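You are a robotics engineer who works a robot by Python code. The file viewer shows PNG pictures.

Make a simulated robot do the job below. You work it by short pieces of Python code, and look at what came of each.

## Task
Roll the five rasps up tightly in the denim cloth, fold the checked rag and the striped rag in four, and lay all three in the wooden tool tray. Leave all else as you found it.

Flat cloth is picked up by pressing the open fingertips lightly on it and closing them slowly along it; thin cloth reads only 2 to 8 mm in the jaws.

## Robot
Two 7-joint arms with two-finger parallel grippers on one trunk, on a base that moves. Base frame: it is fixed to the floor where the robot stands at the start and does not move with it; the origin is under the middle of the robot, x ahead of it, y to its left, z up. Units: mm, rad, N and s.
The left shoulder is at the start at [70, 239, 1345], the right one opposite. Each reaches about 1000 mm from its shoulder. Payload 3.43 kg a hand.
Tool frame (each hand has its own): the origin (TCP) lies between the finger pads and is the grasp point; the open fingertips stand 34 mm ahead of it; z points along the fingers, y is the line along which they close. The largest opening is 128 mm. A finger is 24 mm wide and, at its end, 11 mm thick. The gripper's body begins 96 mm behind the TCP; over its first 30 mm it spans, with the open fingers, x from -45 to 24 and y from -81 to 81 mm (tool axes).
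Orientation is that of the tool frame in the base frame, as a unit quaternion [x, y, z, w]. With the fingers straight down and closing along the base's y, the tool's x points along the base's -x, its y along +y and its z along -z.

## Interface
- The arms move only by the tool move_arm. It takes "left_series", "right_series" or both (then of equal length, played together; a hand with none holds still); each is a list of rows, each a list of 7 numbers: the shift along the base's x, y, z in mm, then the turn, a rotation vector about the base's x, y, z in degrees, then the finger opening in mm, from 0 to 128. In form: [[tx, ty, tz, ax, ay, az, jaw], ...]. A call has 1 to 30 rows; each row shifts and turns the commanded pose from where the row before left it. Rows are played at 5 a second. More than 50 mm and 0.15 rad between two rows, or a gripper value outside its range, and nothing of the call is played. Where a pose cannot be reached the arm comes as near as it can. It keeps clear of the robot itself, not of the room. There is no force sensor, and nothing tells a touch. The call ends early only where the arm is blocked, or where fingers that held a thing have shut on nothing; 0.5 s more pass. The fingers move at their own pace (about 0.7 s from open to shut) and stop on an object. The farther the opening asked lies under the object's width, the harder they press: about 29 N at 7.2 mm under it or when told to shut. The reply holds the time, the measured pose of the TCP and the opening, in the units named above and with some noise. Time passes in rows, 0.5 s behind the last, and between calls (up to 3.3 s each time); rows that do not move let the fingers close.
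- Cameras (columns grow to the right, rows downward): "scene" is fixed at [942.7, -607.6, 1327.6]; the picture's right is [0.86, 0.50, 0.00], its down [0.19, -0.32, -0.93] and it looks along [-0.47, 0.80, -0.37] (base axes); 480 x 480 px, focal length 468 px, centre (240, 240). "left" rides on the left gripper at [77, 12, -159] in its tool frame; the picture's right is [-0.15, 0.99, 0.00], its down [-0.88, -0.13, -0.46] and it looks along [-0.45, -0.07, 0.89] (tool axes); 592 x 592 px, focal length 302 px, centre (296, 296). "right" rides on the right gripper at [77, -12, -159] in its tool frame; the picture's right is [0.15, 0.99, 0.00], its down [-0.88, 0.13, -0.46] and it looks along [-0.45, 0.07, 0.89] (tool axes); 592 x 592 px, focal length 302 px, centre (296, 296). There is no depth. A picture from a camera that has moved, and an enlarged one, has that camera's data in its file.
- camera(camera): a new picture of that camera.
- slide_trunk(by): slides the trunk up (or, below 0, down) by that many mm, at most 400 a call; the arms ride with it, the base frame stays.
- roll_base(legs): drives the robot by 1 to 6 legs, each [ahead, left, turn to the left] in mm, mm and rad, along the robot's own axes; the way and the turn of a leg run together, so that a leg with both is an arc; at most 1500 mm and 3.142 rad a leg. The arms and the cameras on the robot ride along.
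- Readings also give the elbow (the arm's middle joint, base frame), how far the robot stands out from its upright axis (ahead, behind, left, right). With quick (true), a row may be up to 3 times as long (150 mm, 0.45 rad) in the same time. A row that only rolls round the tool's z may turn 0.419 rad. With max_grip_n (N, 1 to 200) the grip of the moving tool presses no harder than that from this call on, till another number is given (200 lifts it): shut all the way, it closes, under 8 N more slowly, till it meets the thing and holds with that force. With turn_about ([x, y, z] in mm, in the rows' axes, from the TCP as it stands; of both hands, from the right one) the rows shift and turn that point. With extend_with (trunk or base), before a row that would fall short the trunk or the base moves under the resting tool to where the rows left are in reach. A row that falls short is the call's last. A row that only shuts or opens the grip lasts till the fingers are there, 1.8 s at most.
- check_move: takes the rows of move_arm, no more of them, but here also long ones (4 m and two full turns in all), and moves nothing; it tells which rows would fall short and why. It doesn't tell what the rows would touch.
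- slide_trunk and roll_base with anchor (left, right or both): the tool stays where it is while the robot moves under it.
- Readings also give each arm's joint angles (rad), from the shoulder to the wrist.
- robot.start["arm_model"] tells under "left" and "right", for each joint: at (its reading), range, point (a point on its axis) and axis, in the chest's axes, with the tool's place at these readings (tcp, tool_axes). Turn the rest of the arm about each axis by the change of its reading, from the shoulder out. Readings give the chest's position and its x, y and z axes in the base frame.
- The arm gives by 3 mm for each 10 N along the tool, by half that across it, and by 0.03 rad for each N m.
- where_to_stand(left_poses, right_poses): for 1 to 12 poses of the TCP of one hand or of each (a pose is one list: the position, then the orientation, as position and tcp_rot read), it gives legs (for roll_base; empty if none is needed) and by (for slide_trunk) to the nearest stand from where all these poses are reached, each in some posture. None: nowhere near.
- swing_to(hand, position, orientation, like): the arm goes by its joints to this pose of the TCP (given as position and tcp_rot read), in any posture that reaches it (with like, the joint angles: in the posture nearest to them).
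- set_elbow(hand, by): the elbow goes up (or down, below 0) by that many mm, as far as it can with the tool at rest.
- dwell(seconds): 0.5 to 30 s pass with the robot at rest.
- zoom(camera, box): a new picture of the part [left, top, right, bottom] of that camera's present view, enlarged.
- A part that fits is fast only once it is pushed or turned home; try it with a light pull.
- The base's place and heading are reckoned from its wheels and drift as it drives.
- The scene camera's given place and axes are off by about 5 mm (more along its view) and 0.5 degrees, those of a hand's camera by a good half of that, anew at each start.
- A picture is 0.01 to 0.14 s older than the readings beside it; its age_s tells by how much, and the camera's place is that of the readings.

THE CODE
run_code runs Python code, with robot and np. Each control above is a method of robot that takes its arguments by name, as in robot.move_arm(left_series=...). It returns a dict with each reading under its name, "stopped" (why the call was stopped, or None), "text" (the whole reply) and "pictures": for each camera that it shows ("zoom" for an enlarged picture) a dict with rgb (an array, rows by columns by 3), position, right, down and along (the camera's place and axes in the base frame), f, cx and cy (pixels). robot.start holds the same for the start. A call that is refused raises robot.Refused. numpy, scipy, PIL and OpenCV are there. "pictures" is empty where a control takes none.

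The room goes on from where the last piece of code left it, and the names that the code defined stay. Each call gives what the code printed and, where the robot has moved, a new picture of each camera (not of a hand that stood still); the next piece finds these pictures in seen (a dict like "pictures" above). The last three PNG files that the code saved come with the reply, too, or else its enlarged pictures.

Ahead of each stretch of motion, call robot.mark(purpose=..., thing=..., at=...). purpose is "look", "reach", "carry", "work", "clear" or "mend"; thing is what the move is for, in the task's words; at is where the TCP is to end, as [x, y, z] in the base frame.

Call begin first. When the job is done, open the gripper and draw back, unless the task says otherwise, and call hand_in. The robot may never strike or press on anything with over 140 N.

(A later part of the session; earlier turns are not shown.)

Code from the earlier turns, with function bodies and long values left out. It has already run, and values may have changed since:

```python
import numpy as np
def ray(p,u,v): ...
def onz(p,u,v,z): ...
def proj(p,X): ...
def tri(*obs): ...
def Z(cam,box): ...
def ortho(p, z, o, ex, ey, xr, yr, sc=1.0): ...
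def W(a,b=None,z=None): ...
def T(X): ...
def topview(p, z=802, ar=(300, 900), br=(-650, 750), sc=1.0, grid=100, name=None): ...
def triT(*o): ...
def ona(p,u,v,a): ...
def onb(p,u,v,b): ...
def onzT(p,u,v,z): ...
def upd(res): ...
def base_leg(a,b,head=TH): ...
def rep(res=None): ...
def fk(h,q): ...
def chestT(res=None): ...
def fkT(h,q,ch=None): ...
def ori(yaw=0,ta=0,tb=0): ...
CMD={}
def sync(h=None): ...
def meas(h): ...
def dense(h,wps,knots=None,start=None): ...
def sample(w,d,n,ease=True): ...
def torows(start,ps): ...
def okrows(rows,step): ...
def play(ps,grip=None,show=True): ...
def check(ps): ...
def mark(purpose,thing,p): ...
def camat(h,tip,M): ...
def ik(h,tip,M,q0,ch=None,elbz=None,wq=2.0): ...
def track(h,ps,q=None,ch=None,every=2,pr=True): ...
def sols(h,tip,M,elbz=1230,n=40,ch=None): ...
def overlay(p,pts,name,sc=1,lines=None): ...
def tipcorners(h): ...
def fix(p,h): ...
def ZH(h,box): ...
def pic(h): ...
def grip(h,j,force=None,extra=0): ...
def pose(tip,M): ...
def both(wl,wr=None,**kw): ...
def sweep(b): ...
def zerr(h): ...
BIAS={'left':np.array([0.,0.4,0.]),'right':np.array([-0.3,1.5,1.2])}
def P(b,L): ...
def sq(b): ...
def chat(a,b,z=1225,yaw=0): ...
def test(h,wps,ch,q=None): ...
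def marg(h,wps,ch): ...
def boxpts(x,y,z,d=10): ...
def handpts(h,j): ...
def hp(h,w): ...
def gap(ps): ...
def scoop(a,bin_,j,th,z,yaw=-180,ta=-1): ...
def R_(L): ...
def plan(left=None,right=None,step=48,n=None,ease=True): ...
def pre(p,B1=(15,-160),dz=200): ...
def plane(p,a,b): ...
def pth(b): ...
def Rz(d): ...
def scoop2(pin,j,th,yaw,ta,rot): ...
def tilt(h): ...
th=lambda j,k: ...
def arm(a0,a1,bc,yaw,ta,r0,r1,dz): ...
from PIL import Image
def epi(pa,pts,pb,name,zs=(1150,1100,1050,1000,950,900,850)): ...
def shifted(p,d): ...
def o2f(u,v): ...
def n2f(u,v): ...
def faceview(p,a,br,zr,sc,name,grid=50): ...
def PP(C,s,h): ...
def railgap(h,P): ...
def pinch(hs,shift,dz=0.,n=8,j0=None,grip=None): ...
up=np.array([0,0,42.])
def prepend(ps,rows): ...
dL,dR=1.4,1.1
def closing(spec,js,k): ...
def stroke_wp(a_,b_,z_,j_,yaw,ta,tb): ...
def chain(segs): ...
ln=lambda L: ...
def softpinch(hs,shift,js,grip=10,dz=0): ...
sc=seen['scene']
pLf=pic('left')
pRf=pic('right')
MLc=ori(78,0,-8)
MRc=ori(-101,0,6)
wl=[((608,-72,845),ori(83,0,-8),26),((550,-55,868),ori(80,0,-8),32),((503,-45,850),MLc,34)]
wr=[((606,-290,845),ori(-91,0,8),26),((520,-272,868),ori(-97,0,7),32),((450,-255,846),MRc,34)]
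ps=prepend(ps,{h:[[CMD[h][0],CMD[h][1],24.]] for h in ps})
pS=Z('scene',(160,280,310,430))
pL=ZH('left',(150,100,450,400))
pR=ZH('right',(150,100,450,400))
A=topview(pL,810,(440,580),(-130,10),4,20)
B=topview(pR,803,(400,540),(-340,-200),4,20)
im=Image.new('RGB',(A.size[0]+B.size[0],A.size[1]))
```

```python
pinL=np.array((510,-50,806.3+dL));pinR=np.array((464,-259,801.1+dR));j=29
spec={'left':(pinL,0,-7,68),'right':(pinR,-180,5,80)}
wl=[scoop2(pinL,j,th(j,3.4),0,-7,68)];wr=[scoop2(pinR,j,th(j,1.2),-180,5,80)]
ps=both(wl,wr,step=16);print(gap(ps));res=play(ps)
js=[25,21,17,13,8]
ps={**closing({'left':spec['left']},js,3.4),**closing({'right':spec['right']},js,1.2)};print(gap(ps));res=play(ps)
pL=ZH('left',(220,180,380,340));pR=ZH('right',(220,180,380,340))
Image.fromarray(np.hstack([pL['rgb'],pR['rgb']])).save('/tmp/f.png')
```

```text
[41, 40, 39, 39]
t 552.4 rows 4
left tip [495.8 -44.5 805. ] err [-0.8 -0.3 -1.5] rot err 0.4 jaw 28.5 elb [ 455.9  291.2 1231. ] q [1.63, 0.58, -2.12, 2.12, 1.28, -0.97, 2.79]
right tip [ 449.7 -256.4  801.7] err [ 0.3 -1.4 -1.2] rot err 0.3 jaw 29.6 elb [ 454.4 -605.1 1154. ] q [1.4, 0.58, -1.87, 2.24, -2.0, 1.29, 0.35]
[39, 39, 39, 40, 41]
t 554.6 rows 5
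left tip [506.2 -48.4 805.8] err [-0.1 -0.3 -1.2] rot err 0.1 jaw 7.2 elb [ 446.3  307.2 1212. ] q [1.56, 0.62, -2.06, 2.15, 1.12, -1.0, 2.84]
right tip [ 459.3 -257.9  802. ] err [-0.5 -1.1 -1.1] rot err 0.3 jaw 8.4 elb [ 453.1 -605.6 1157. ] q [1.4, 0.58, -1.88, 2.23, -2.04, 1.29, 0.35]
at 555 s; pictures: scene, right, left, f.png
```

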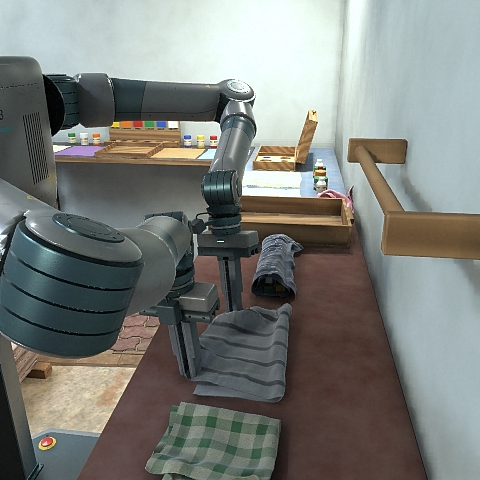

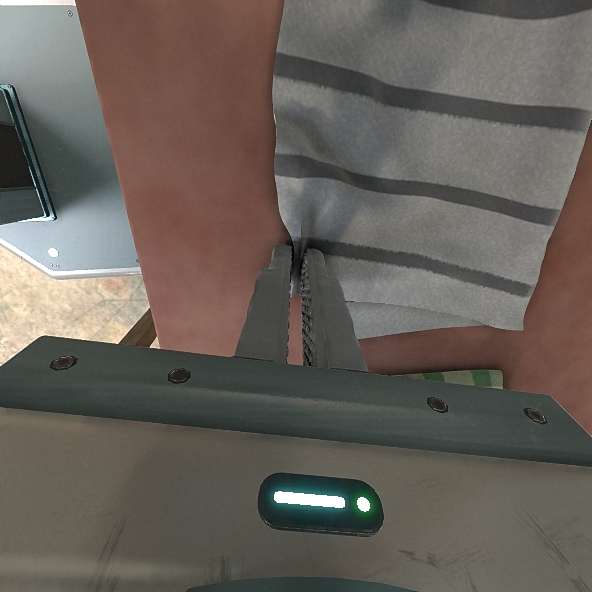

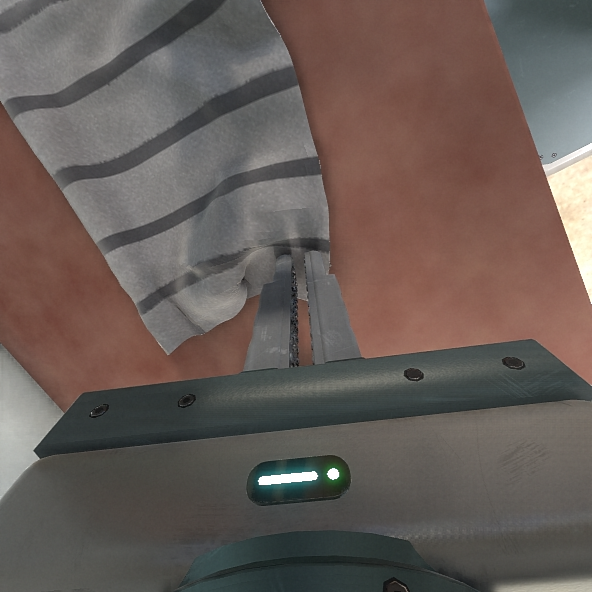

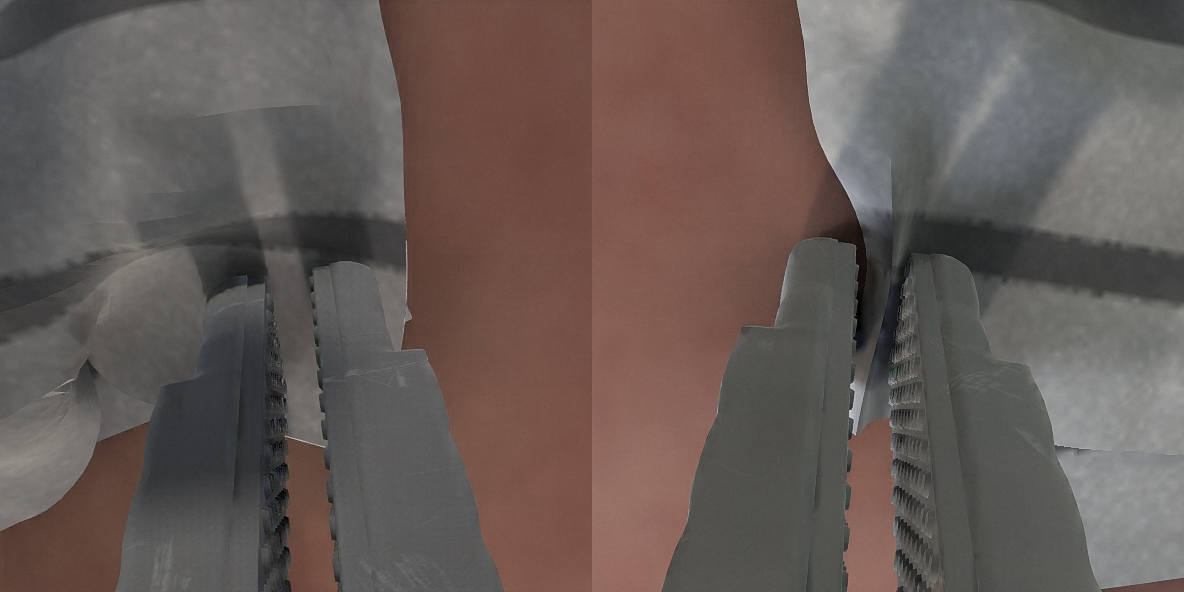

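```python
pinL=np.array((511,-48,801.5+dL));j=31
w=scoop2(pinL,j,th(j,1.2),0,-6,68)
wl=[(CMD['left'][0]+[-3,1,5],CMD['left'][1],16),(w[0]+[0,0,8],w[1],j)]
ps=chain([(wl,None,12),([w],None,6)])
ps['left'].insert(len(ps['left'])-2,ps['left'][len(ps['left'])-3])
print([ (np.round(r[0]).tolist(),round(r[2])) for r in ps['left']],gap(ps))
mark('mend','striped rag',w[0])
res=play(ps)
ps=closing({'left':(pinL,0,-6,68)},[26,21,17,13,8],1.2);res=play(ps)
pL=ZH('left',(220,180,380,340));Image.fromarray(pL['rgb']).save('/tmp/f.png')
```

```text
[([499.0, -44.0, 812.0], 23), ([497.0, -42.0, 810.0], 31), ([497.0, -42.0, 810.0], 31), ([497.0, -42.0, 806.0], 31), ([497.0, -42.0, 802.0], 31)] [40, 36, 36, 36, 35]
t 556.0 rows 5
left tip [496.8 -41.7 803.4] err [0.2 0.1 0.9] rot err 0.2 jaw 31.2 elb [ 457.4  289.5 1220. ] q [1.58, 0.57, -2.06, 2.07, 1.34, -1.04, 2.72]
t 557.5 rows 5
left tip [506.7 -46.2 803.4] err [-0.6 -0.1  0.8] rot err 0.3 jaw 8.0 elb [ 457.9  288.2 1218. ] q [1.57, 0.57, -2.05, 2.06, 1.31, -1.03, 2.73]
at 558 s; pictures: scene, left, f.png
```

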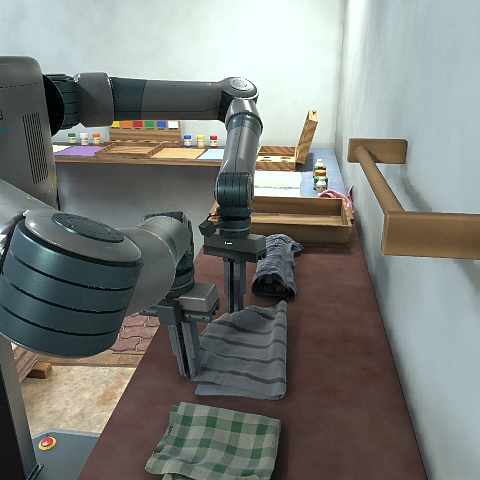

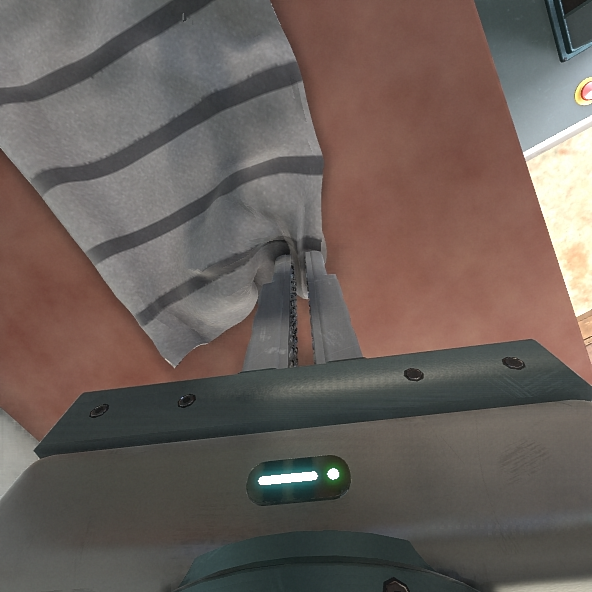

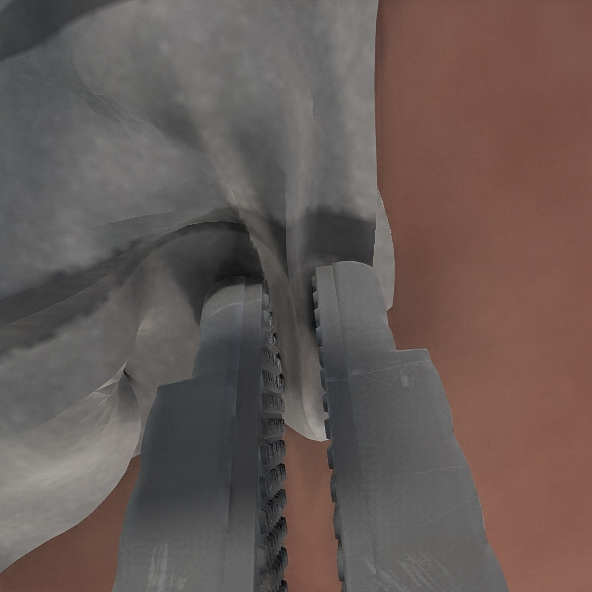

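```python
ps={h:[[CMD[h][0]+[0,0,dz_],CMD[h][1],1.0] for dz_ in (0.7,0.7,0.7)] for h in ('left','right')}
res=play(ps,grip=12)
pL=ZH('left',(220,180,380,340));pR=ZH('right',(220,180,380,340))
Image.fromarray(np.hstack([pL['rgb'],pR['rgb']])).save('/tmp/f.png')
```

```text
t 558.9 rows 3
left tip [507.4 -46.4 803.5] err [ 0.1 -0.3  0.2] rot err 0.3 jaw 3.0 elb [ 457.5  287.2 1219. ] q [1.57, 0.57, -2.05, 2.06, 1.31, -1.03, 2.73]
right tip [ 459.8 -258.1  802.2] err [ 0.  -1.2 -1.6] rot err 0.3 jaw 2.7 elb [ 453.1 -605.6 1157. ] q [1.4, 0.58, -1.88, 2.23, -2.04, 1.29, 0.35]
at 559 s; pictures: scene, right, left, f.png
```

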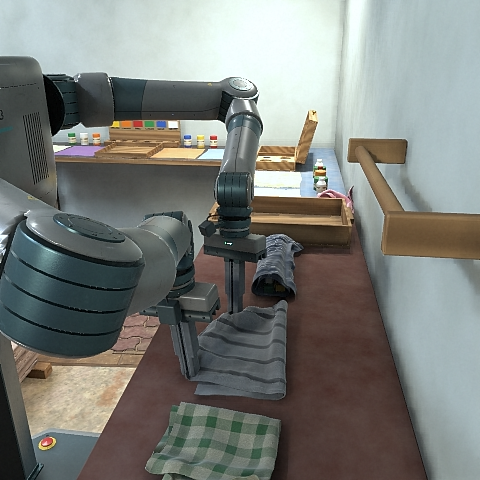

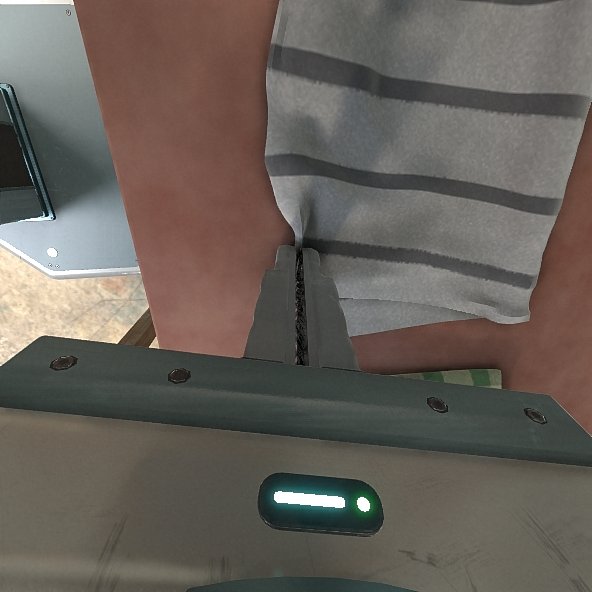

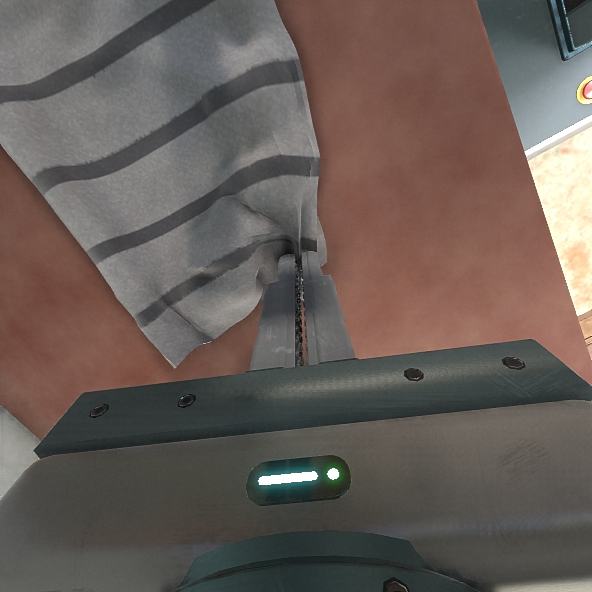

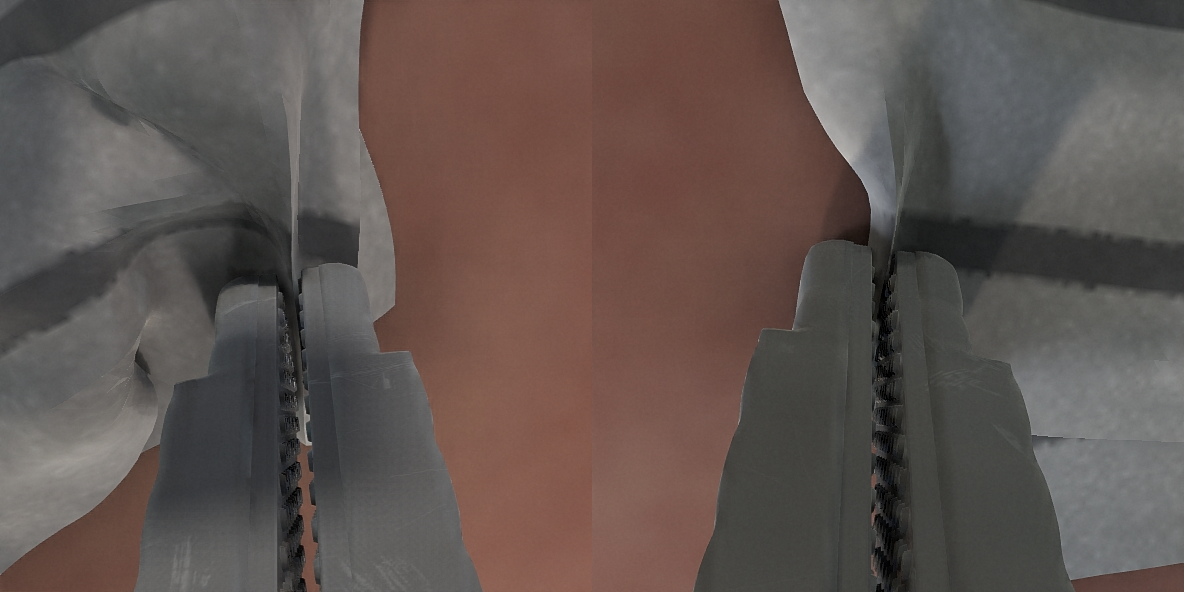

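```python
MLh=ori(84,0,-8);MRh=ori(-92,0,8)
wl=[((512,-48,835),ori(70,0,-7),1),((545,-57,895),ori(78,0,-8),1),((600,-66,940),MLh,1)]
wr=[((466,-262,835),ori(-99,0,6),1),((520,-282,898),ori(-95,0,7),1),((600,-298,942),MRh,1)]
ps=both(wl,wr,step=26);print(min(gap(ps)),[int(np.linalg.norm(a_[0]-b_[0])) for a_,b_ in zip(ps['left'],ps['right'])],min(railgap('left',ps['left'])));check(ps)
mark('work','striped rag',wl[-1][0])
res=play(ps)
pS=Z('scene',(160,250,330,420));Image.fromarray(pS['rgb']).resize((900,900),Image.LANCZOS).save('/tmp/s.png')
pL=pic('left');pR=pic('right')
A=topview(pL,803,(400,660),(-350,-10),2.4,50);B=topview(pR,803,(400,660),(-350,-10),2.4,50)
im=Image.new('RGB',(A.size[0],A.size[1]*2));im.paste(A,(0,0));im.paste(B,(0,A.size[1]));im.save('/tmp/f.png')
```

```text
36 [216, 217, 218, 221, 223, 225, 226, 228, 229, 230, 230] 60
11 rows: every row is in reach
t 561.6 rows 11
left tip [599.8 -65.9 938.3] err [-0.2 -0.3 -1.7] rot err 0.3 jaw 2.7 elb [ 461.8  271.4 1296. ] q [1.76, 0.53, -1.91, 1.83, 1.71, -1.16, 2.7]
right tip [ 600.1 -298.3  940.7] err [ 0.4 -1.8 -2.5] rot err 0.1 jaw 2.7 elb [ 442.6 -635.9 1246. ] q [1.62, 0.66, -1.7, 1.86, -1.52, 1.33, -0.34]
at 562 s; pictures: scene, right, left, s.png, f.png
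```

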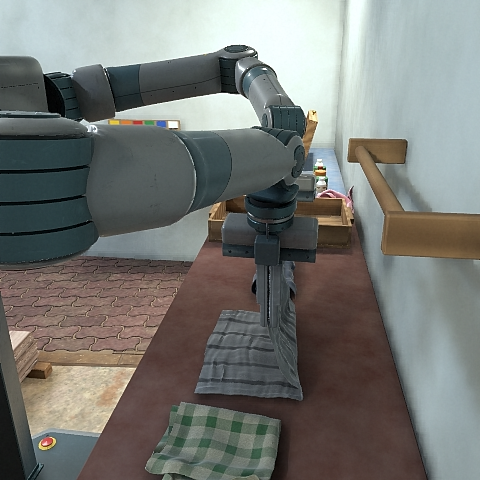

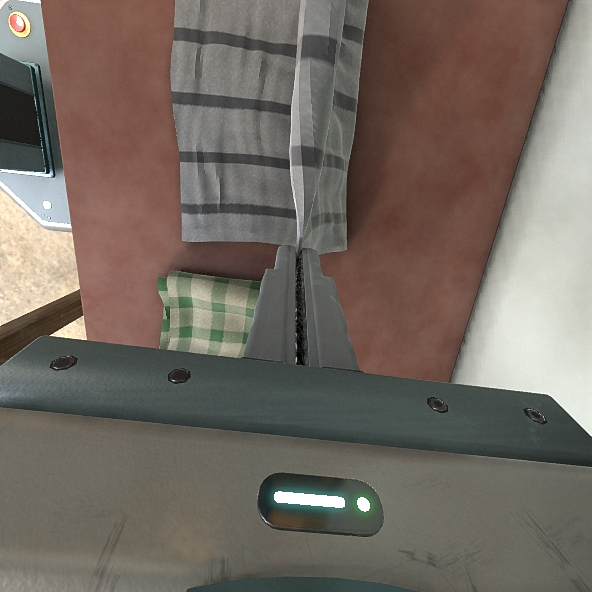

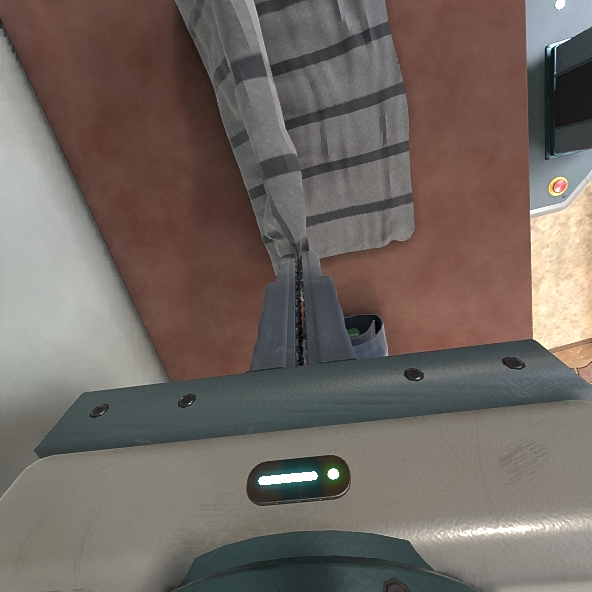

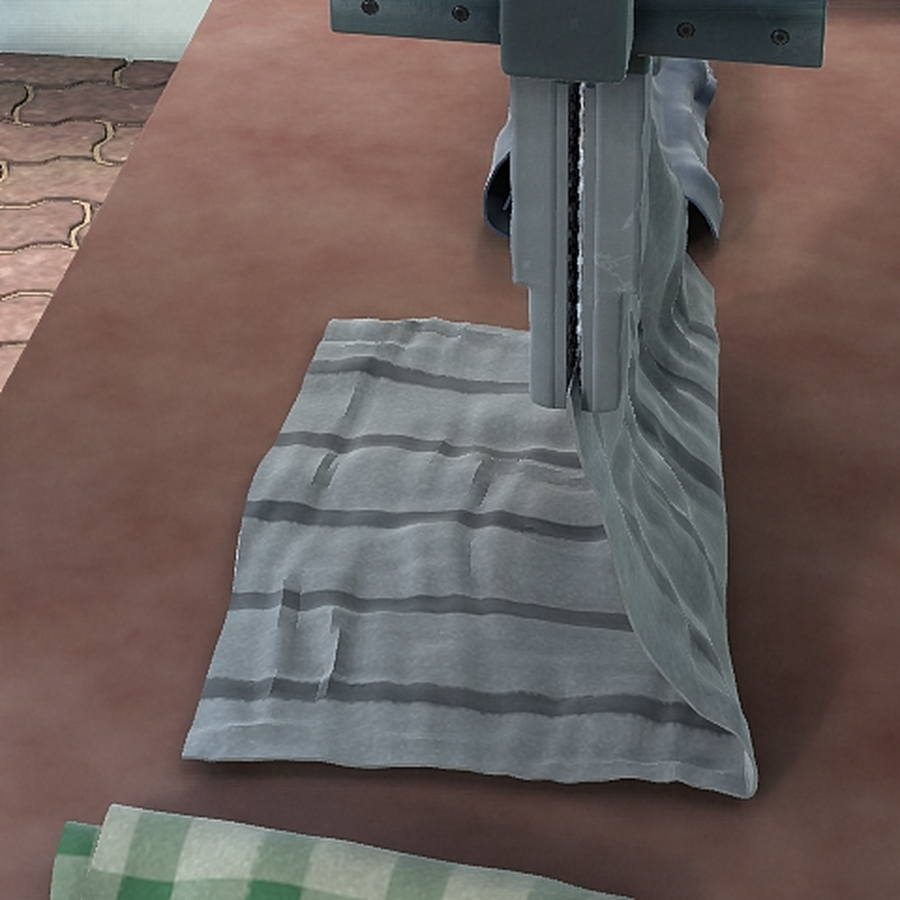

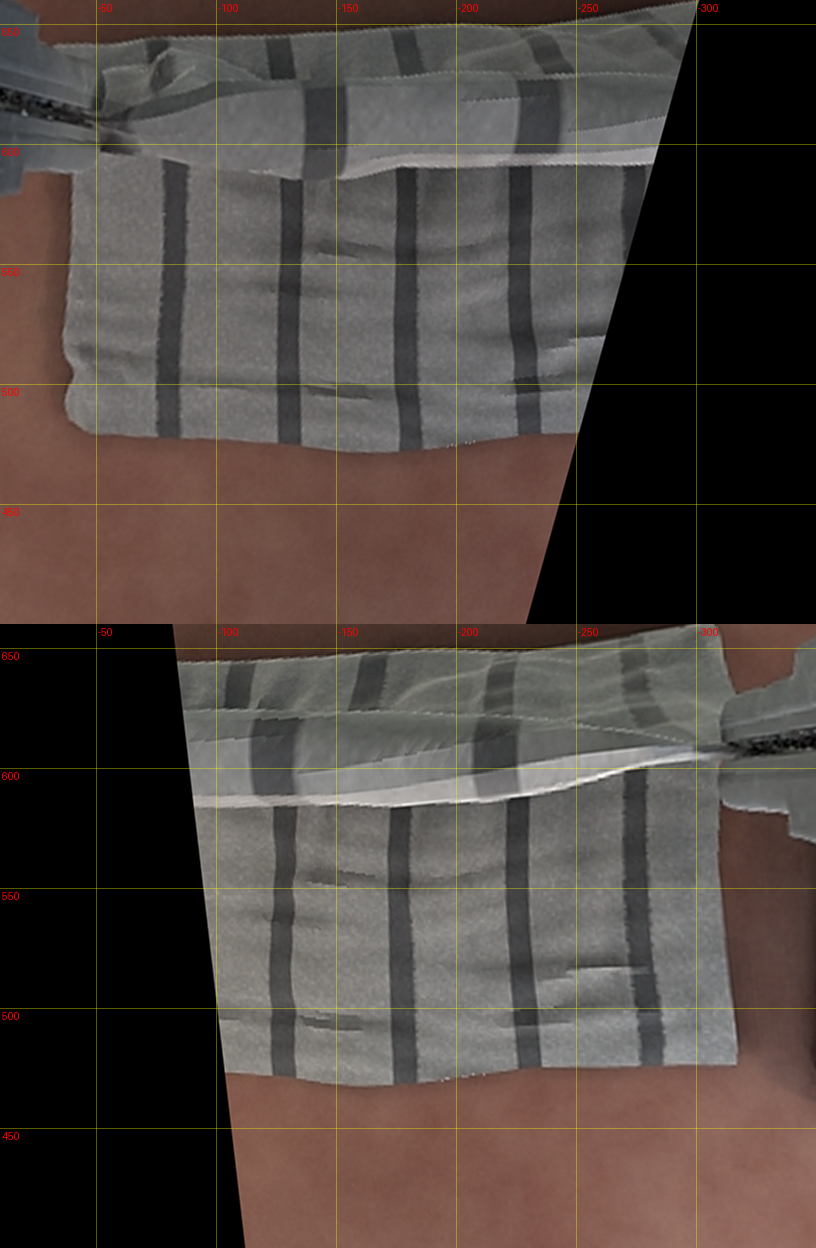

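```python
arc=[(583,905),(547,861),(521,828),(507,813)]
wl=[((a_,-62,z_+dL),ori(86,0,-8),1) for a_,z_ in arc]
wr=[((a_-1,-297,z_+dR),ori(-91,0,8),1) for a_,z_ in arc]
ps=both(wl,wr,step=20);print(min(gap(ps)));check(ps)
mark('work','striped rag',wl[-1][0])
res=play(ps)
pS=Z('scene',(160,250,330,420));Image.fromarray(pS['rgb']).resize((900,900),Image.LANCZOS).save('/tmp/s.png')
pL=pic('left');pR=pic('right')
A=topview(pL,806,(420,680),(-350,-10),2.4,50);B=topview(pR,806,(420,680),(-350,-10),2.4,50)
im=Image.new('RGB',(A.size[0],A.size[1]*2));im.paste(A,(0,0));im.paste(B,(0,A.size[1]));im.save('/tmp/f.png')
```

```text
64
11 rows: every row is in reach
t 564.3 rows 11
left tip [507.1 -62.4 812.1] err [ 0.1 -0.8 -2.3] rot err 0.3 jaw 2.7 elb [ 455.5  290.2 1200. ] q [1.53, 0.58, -1.95, 2.06, 1.35, -1.09, 3.02]
right tip [ 505.9 -297.   812.4] err [ 0.2 -1.5 -2.9] rot err 0.4 jaw 2.7 elb [ 425.5 -653.7 1169. ] q [1.43, 0.71, -1.82, 2.1, -1.83, 1.19, -0.12]
at 564 s; pictures: scene, right, left, s.png, f.png
```

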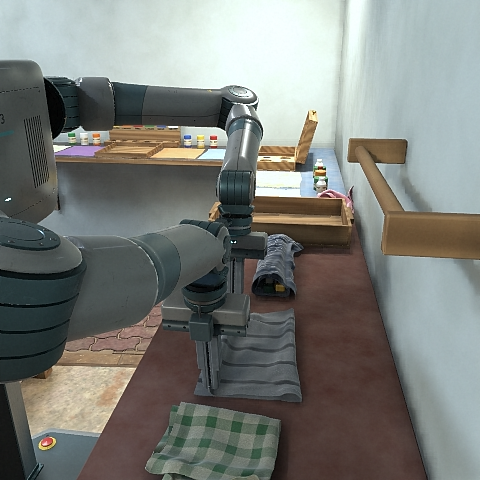

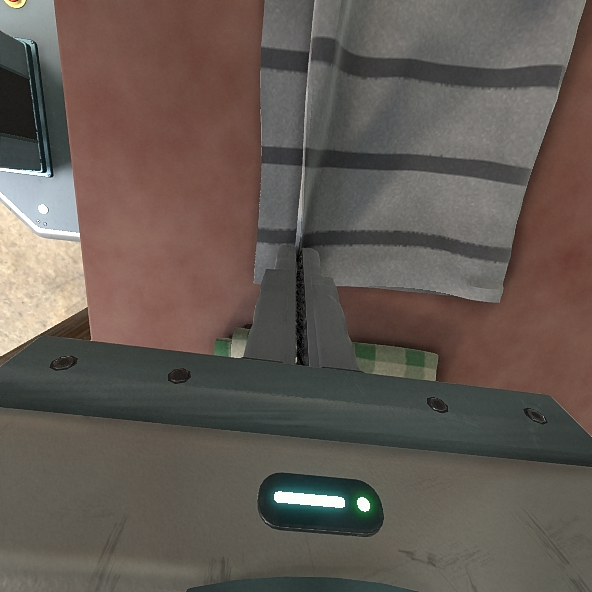

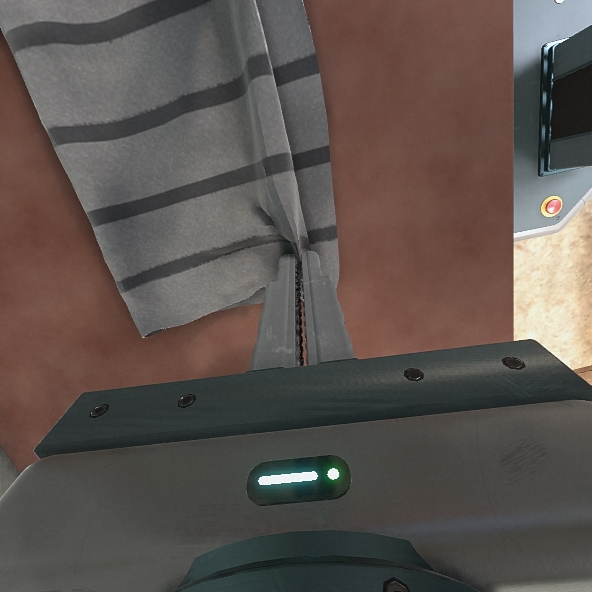

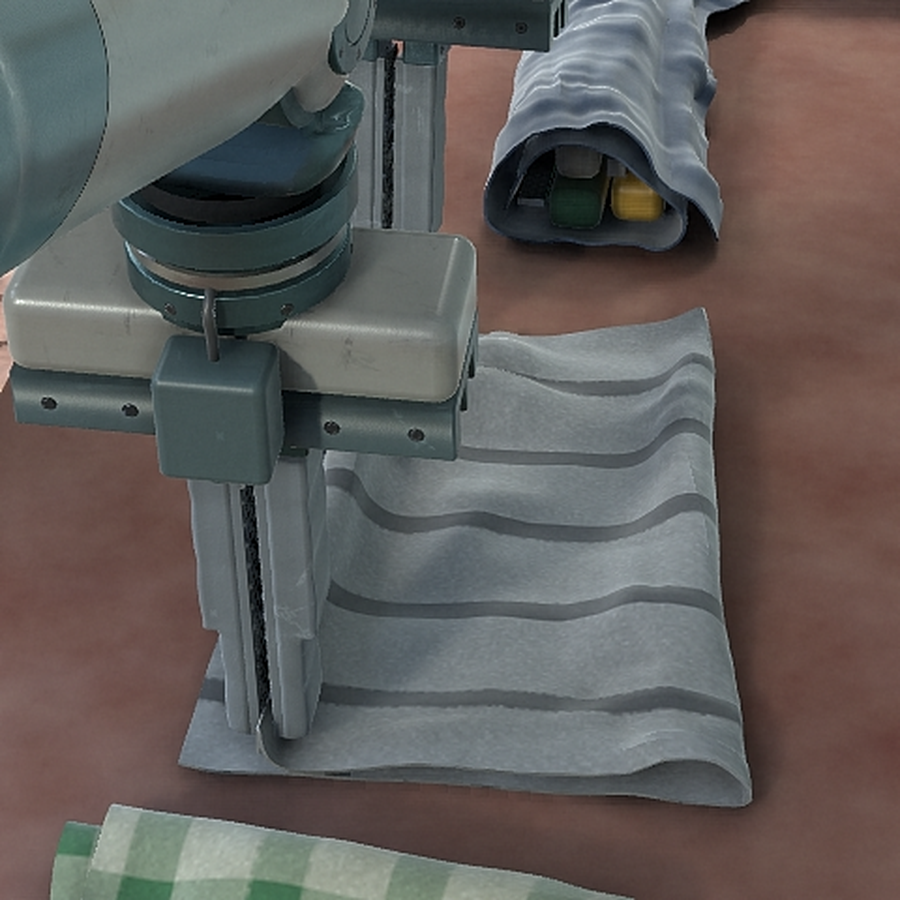

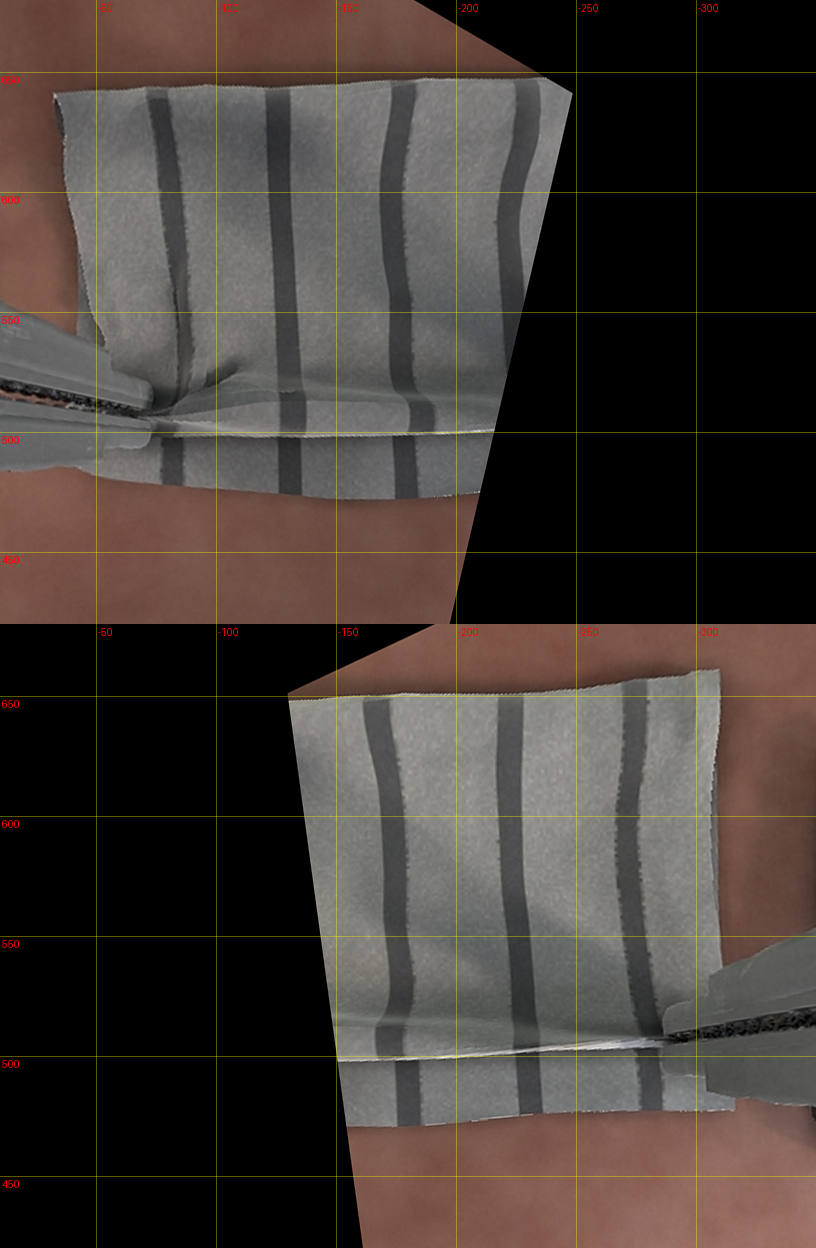

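```python
j=46;t0=th(j,2.4)
sL=scoop2((505,-80,803),j,t0,0,5,0);sR=scoop2((620,-78,803),j,t0,-180,-1,0)
ML0,MR0=CMD['left'][1],CMD['right'][1]
pl0=np.array((507,-62,813+dL));pr0=np.array((506,-297,813+dR))
pre={'left':[[pl0+BIAS['left']+[d_,0,z_],ML0,j_] for d_,z_,j_ in [(-5,0,1.),(-5,0,14.),(-14,0,22.),(-24,1,24.)]],
     'right':[[pr0+BIAS['right']+[d_,0,z_],MR0,j_] for d_,z_,j_ in [(-6,0,1.),(-6,0,14.),(-15,0,22.),(-25,1,24.)]]}
keep={h:list(CMD[h]) for h in CMD}
for h in pre: CMD[h]=list(pre[h][-1])
wl=[((480,-62,850),ori(78,1,-7),28),((488,-58,868),ori(35,4,-4),40),(sL[0]+up,sL[1],j)]
wr=[((486,-297,850),ori(-98,0,7),28),((590,-235,872),ori(-145,-1,2),40),(sR[0]+up,sR[1],j)]
ps=both(wl,wr,step=40)
for h in keep: CMD[h]=keep[h]
ps=prepend(ps,pre)
print(gap(ps),min(railgap('left',ps['left'])),min(railgap('right',ps['right'])));check(ps)
```

```text
[67, 67, 67, 67, 65, 59, 53, 63, 90, 85, 94, 95, 89, 89, 77, 53, 35, 42, 37, 31, 31] 158 34
21 rows: every row is in reach
at 564 s; pictures: scene
```

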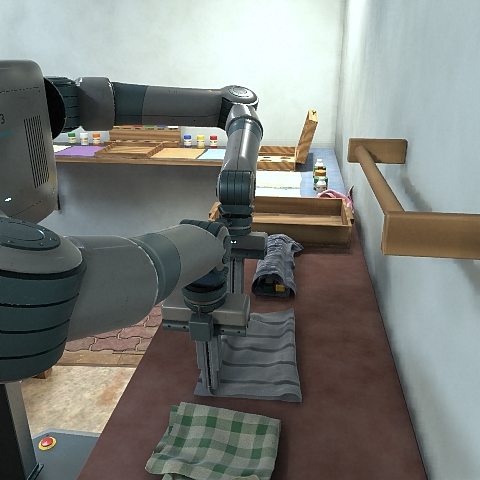

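```python
mark('reach','striped rag',sL[0])
res=play(ps,grip=200)
pS=Z('scene',(160,250,330,420));Image.fromarray(pS['rgb']).resize((900,900),Image.LANCZOS).save('/tmp/s.png')
pL=pic('left');pR=pic('right')
A=topview(pL,805,(440,680),(-340,40),2.6,50);B=topview(pR,805,(440,680),(-340,40),2.6,50)
im=Image.new('RGB',(A.size[0],A.size[1]*2));im.paste(A,(0,0));im.paste(B,(0,A.size[1]));im.save('/tmp/f.png')
```

```text
t 570.3 rows 21
left tip [504.5 -57.1 842.9] err [-0.5 -0.5 -1.2] rot err 0.1 jaw 43.7 elb [ 458.7  282.4 1187. ] q [1.48, 0.56, -1.81, 2.15, 1.25, -1.34, 1.64]
right tip [620.3 -55.7 842.6] err [ 0.6 -2.2 -2.6] rot err 0.5 jaw 46.7 elb [ 508.1 -358.8 1172. ] q [1.45, -0.01, -1.71, 1.3, -1.65, 1.45, 1.33]
at 570 s; pictures: scene, right, left, s.png, f.png
```

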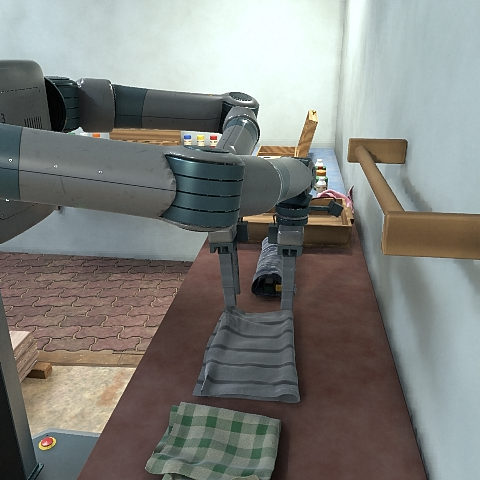

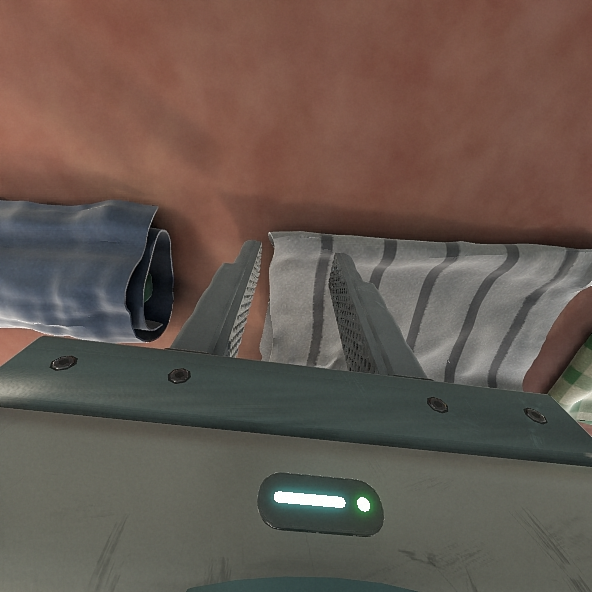

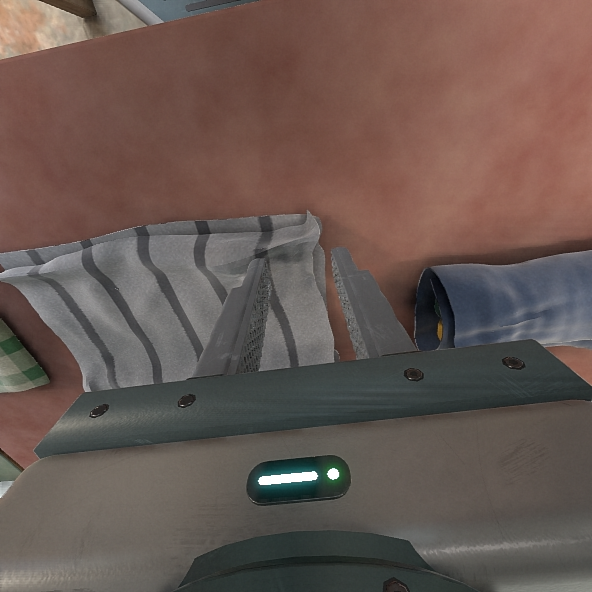

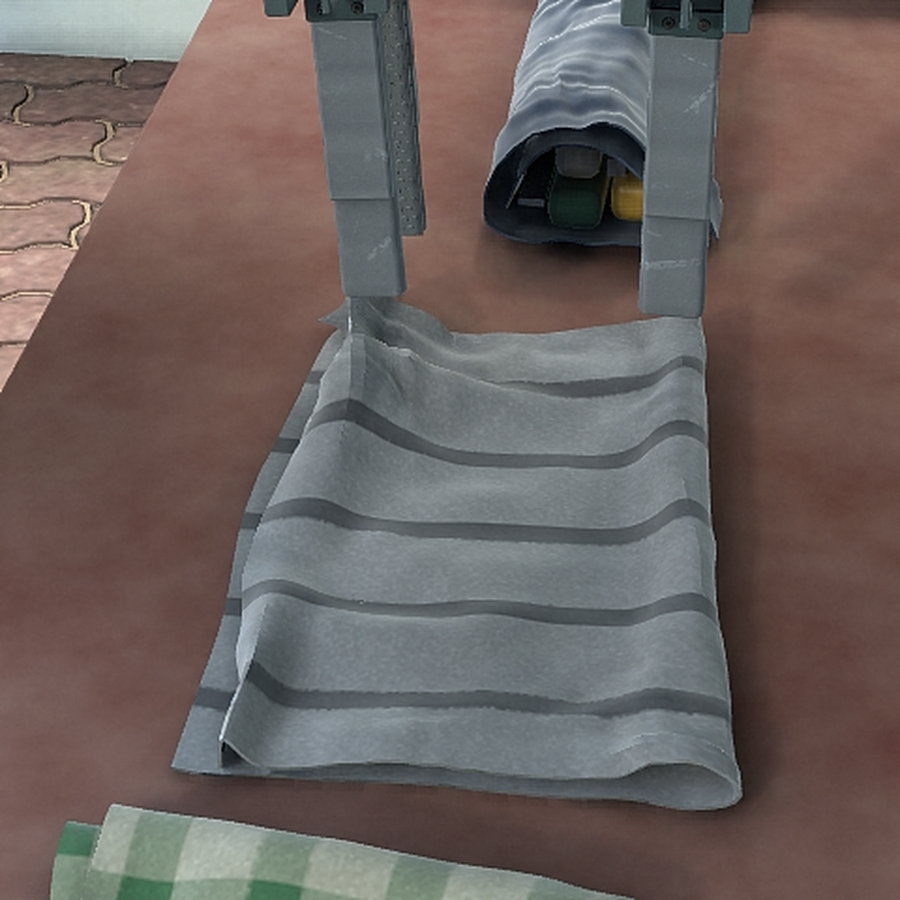

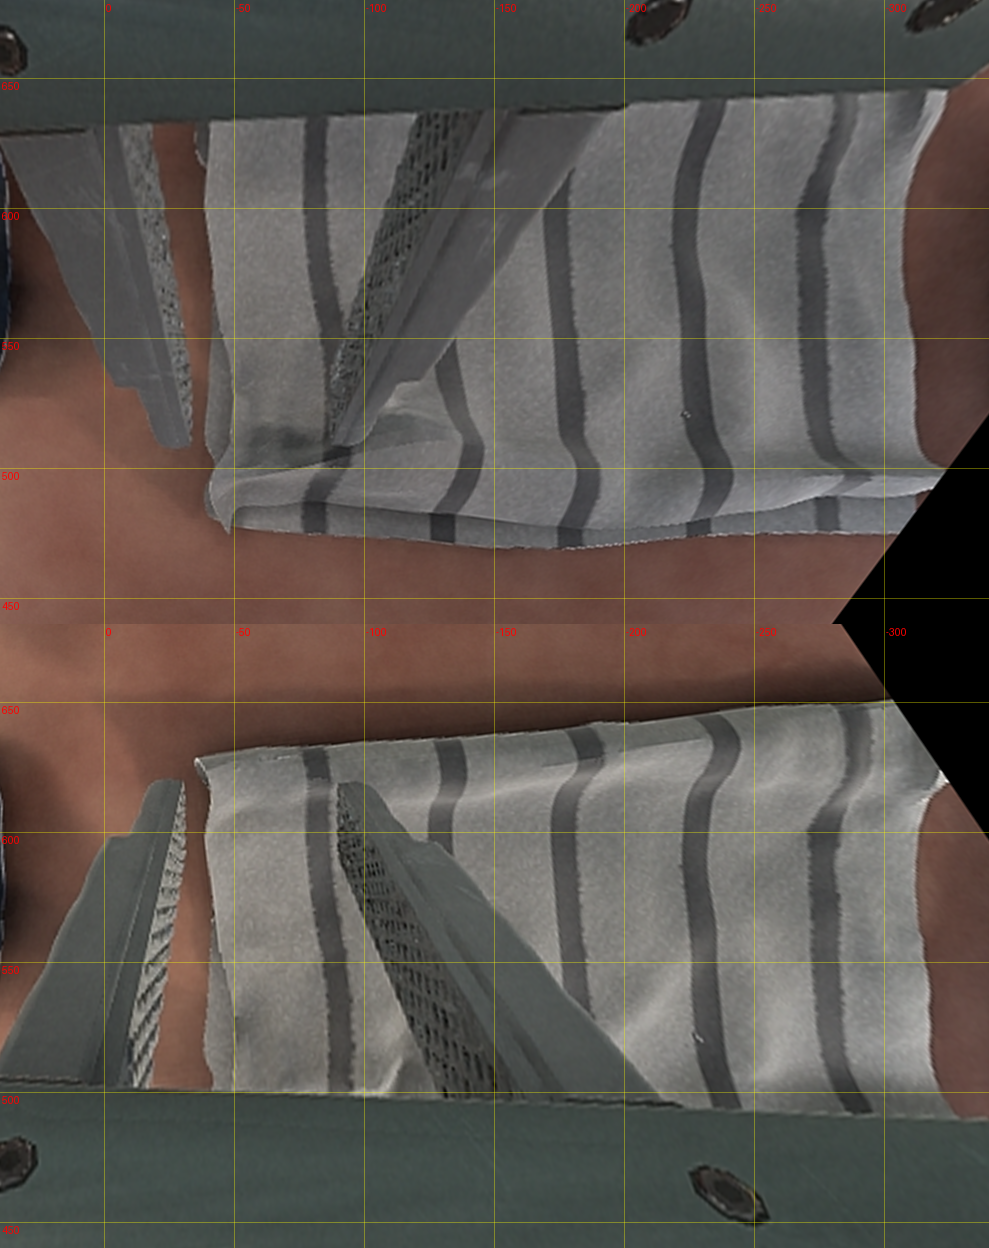

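```python
dL,dR=1.4,1.3
pinL=np.array((500,-78.5,801.3+dL));pinR=np.array((611,-77,801.3+dR));j=44
wl=[scoop2(pinL,j,th(j,2.4),0,5,0)];wr=[scoop2(pinR,j,th(j,2.4),-180,-1.5,0)]
ps=both(wl,wr,step=16);print(gap(ps),min(railgap('right',ps['right'])));res=play(ps)
spec={'left':(pinL,0,5,0),'right':(pinR,-180,-1.5,0)}
ps=closing(spec,[39,34,28,22,16,12,8],2.4);res=play(ps)
pL=ZH('left',(220,180,380,340));pR=ZH('right',(220,180,380,340))
Image.fromarray(np.hstack([pL['rgb'],pR['rgb']])).save('/tmp/f.png')
```

```text
[31, 30, 29, 29] 35
t 571.7 rows 4
left tip [500.1 -56.6 803. ] err [ 0.1 -0.5  1.2] rot err 0.2 jaw 43.7 elb [ 455.2  281.7 1158. ] q [1.41, 0.56, -1.84, 2.12, 1.16, -1.31, 1.64]
right tip [611.7 -55.1 801.5] err [ 1.  -1.6 -1.3] rot err 0.5 jaw 43.7 elb [ 504.3 -355.1 1147. ] q [1.4, -0.02, -1.74, 1.28, -1.69, 1.41, 1.33]
STOPPED time: 574.4
left_position: [486.5, 126.7, 837.4]
left_tcp_rot: [-0.197, 0.977, -0.054, 0.055]
left_gripper_width: 7.6
left_joint angles: [1.396, 0.572, -1.822, 2.126, 1.157, -1.239, 1.63]
left_elbow: [307.0, 438.0, 1153.0]
right_position: [591.3, 171.4, 835.9]
right_tcp_rot: [0.978, 0.197, 0.0, 0.065]
right_gripper_width: 8.4
right_joint angles: [1.41, -0.035, -1.768, 1.265, -1.677, 1.47, 1.332]
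right_elbow: [600.0, -130.0, 1152.0]
left joints allow a turn about the tool's z of: [2.618, -1.745]
right joints allow a turn about the tool's z of: [1.745, -4.189]
trunk travel left (down, up): [-707.0, 233.0]
robot x, y, heading: [74.2, -142.9, 0.398]
stands out: [700.0, 300.0, 520.0, 300.0]
chest position: [78.0, -139.4, 1226.2]
chest axes: [[0.9218, 0.3877, -0.0044], [-0.3877, 0.9218, -0.0011], [0.0036, 0.0027, 1.0]]
stopped in row 7 (left hand): the held thing left the tool; the commanded pose is now the measured one
t 574.4 rows 7
left tip [500.8 -74.3 803.8] err [ 0.8 -0.2  1.6] rot err 0.1 jaw 7.6 elb [ 451.7  286.4 1153. ] q [1.4, 0.57, -1.82, 2.13, 1.16, -1.24, 1.63]
right tip [610.9 -73.3 802.2] err [ 0.2 -1.8 -1.1] rot err 0.3 jaw 8.4 elb [ 504.  -350.6 1152. ] q [1.41, -0.04, -1.77, 1.26, -1.68, 1.47, 1.33]
at 574 s; pictures: scene, right, left, f.png
```

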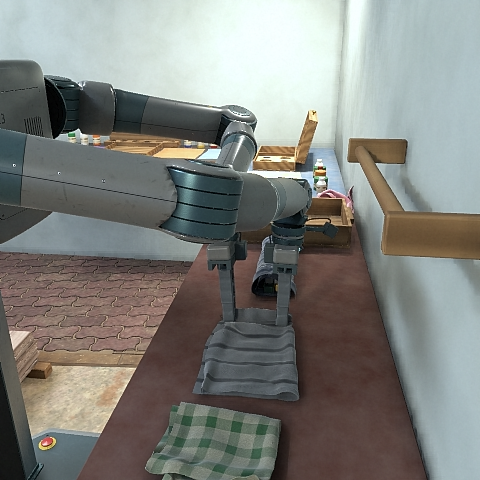

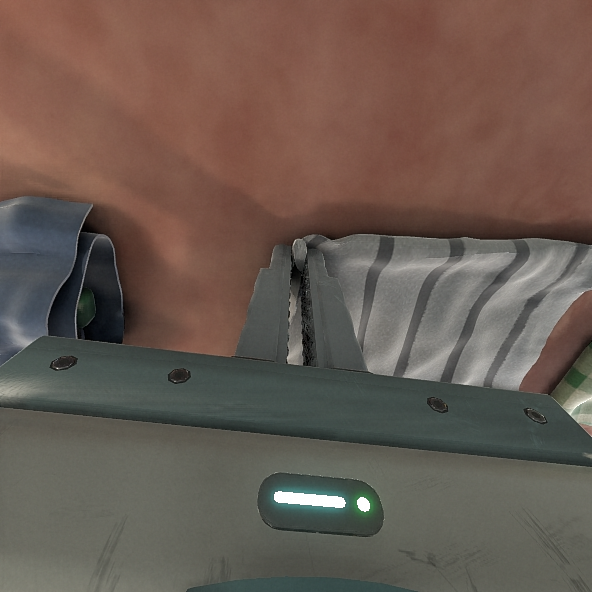

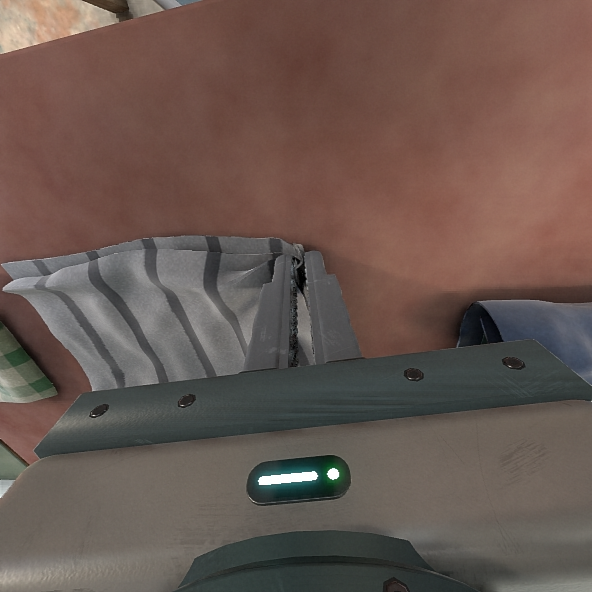

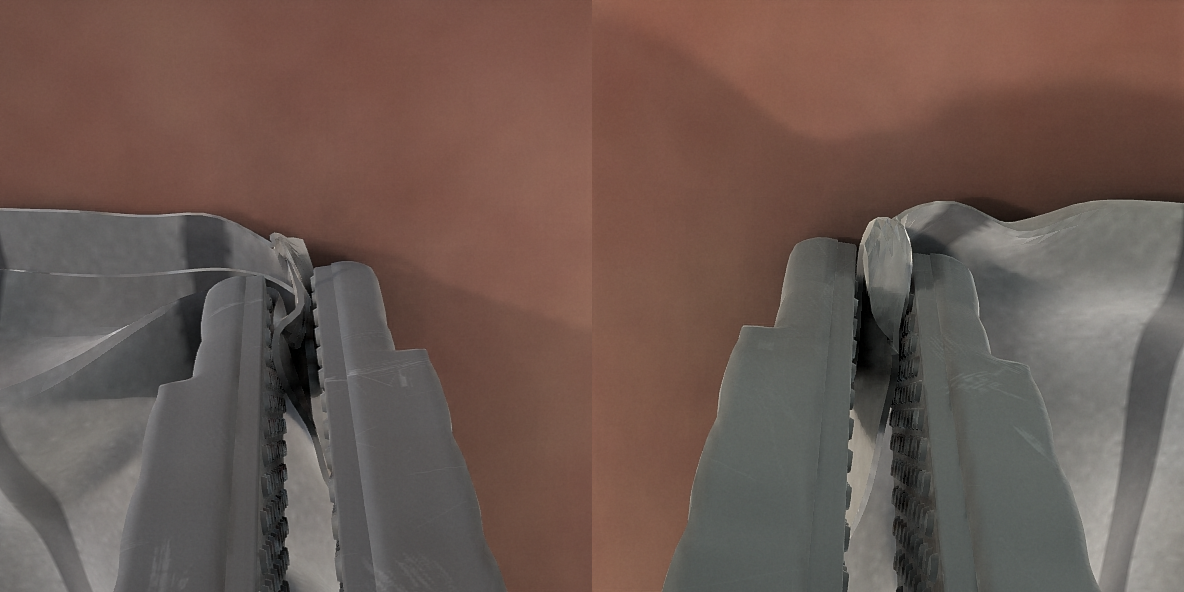

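```python
sync()
ps={h:[[CMD[h][0]+[0,-1.5,0.3],CMD[h][1],1.0] for _ in range(3)] for h in ('left','right')}
res=play(ps,grip=12)
pL=ZH('left',(220,180,380,340));pR=ZH('right',(220,180,380,340))
Image.fromarray(np.hstack([pL['rgb'],pR['rgb']])).save('/tmp/f.png')
```

```text
t 575.3 rows 3
left tip [501.1 -75.5 804.1] err [0.3 0.3 0. ] rot err 0.1 jaw 4.6 elb [ 451.4  285.5 1153. ] q [1.4, 0.57, -1.82, 2.12, 1.16, -1.24, 1.63]
right tip [611.  -74.3 803.8] err [0.1 0.5 1.3] rot err 0.2 jaw 4.2 elb [ 504.9 -351.  1153. ] q [1.41, -0.04, -1.77, 1.26, -1.67, 1.48, 1.33]
at 575 s; pictures: scene, right, left, f.png
```

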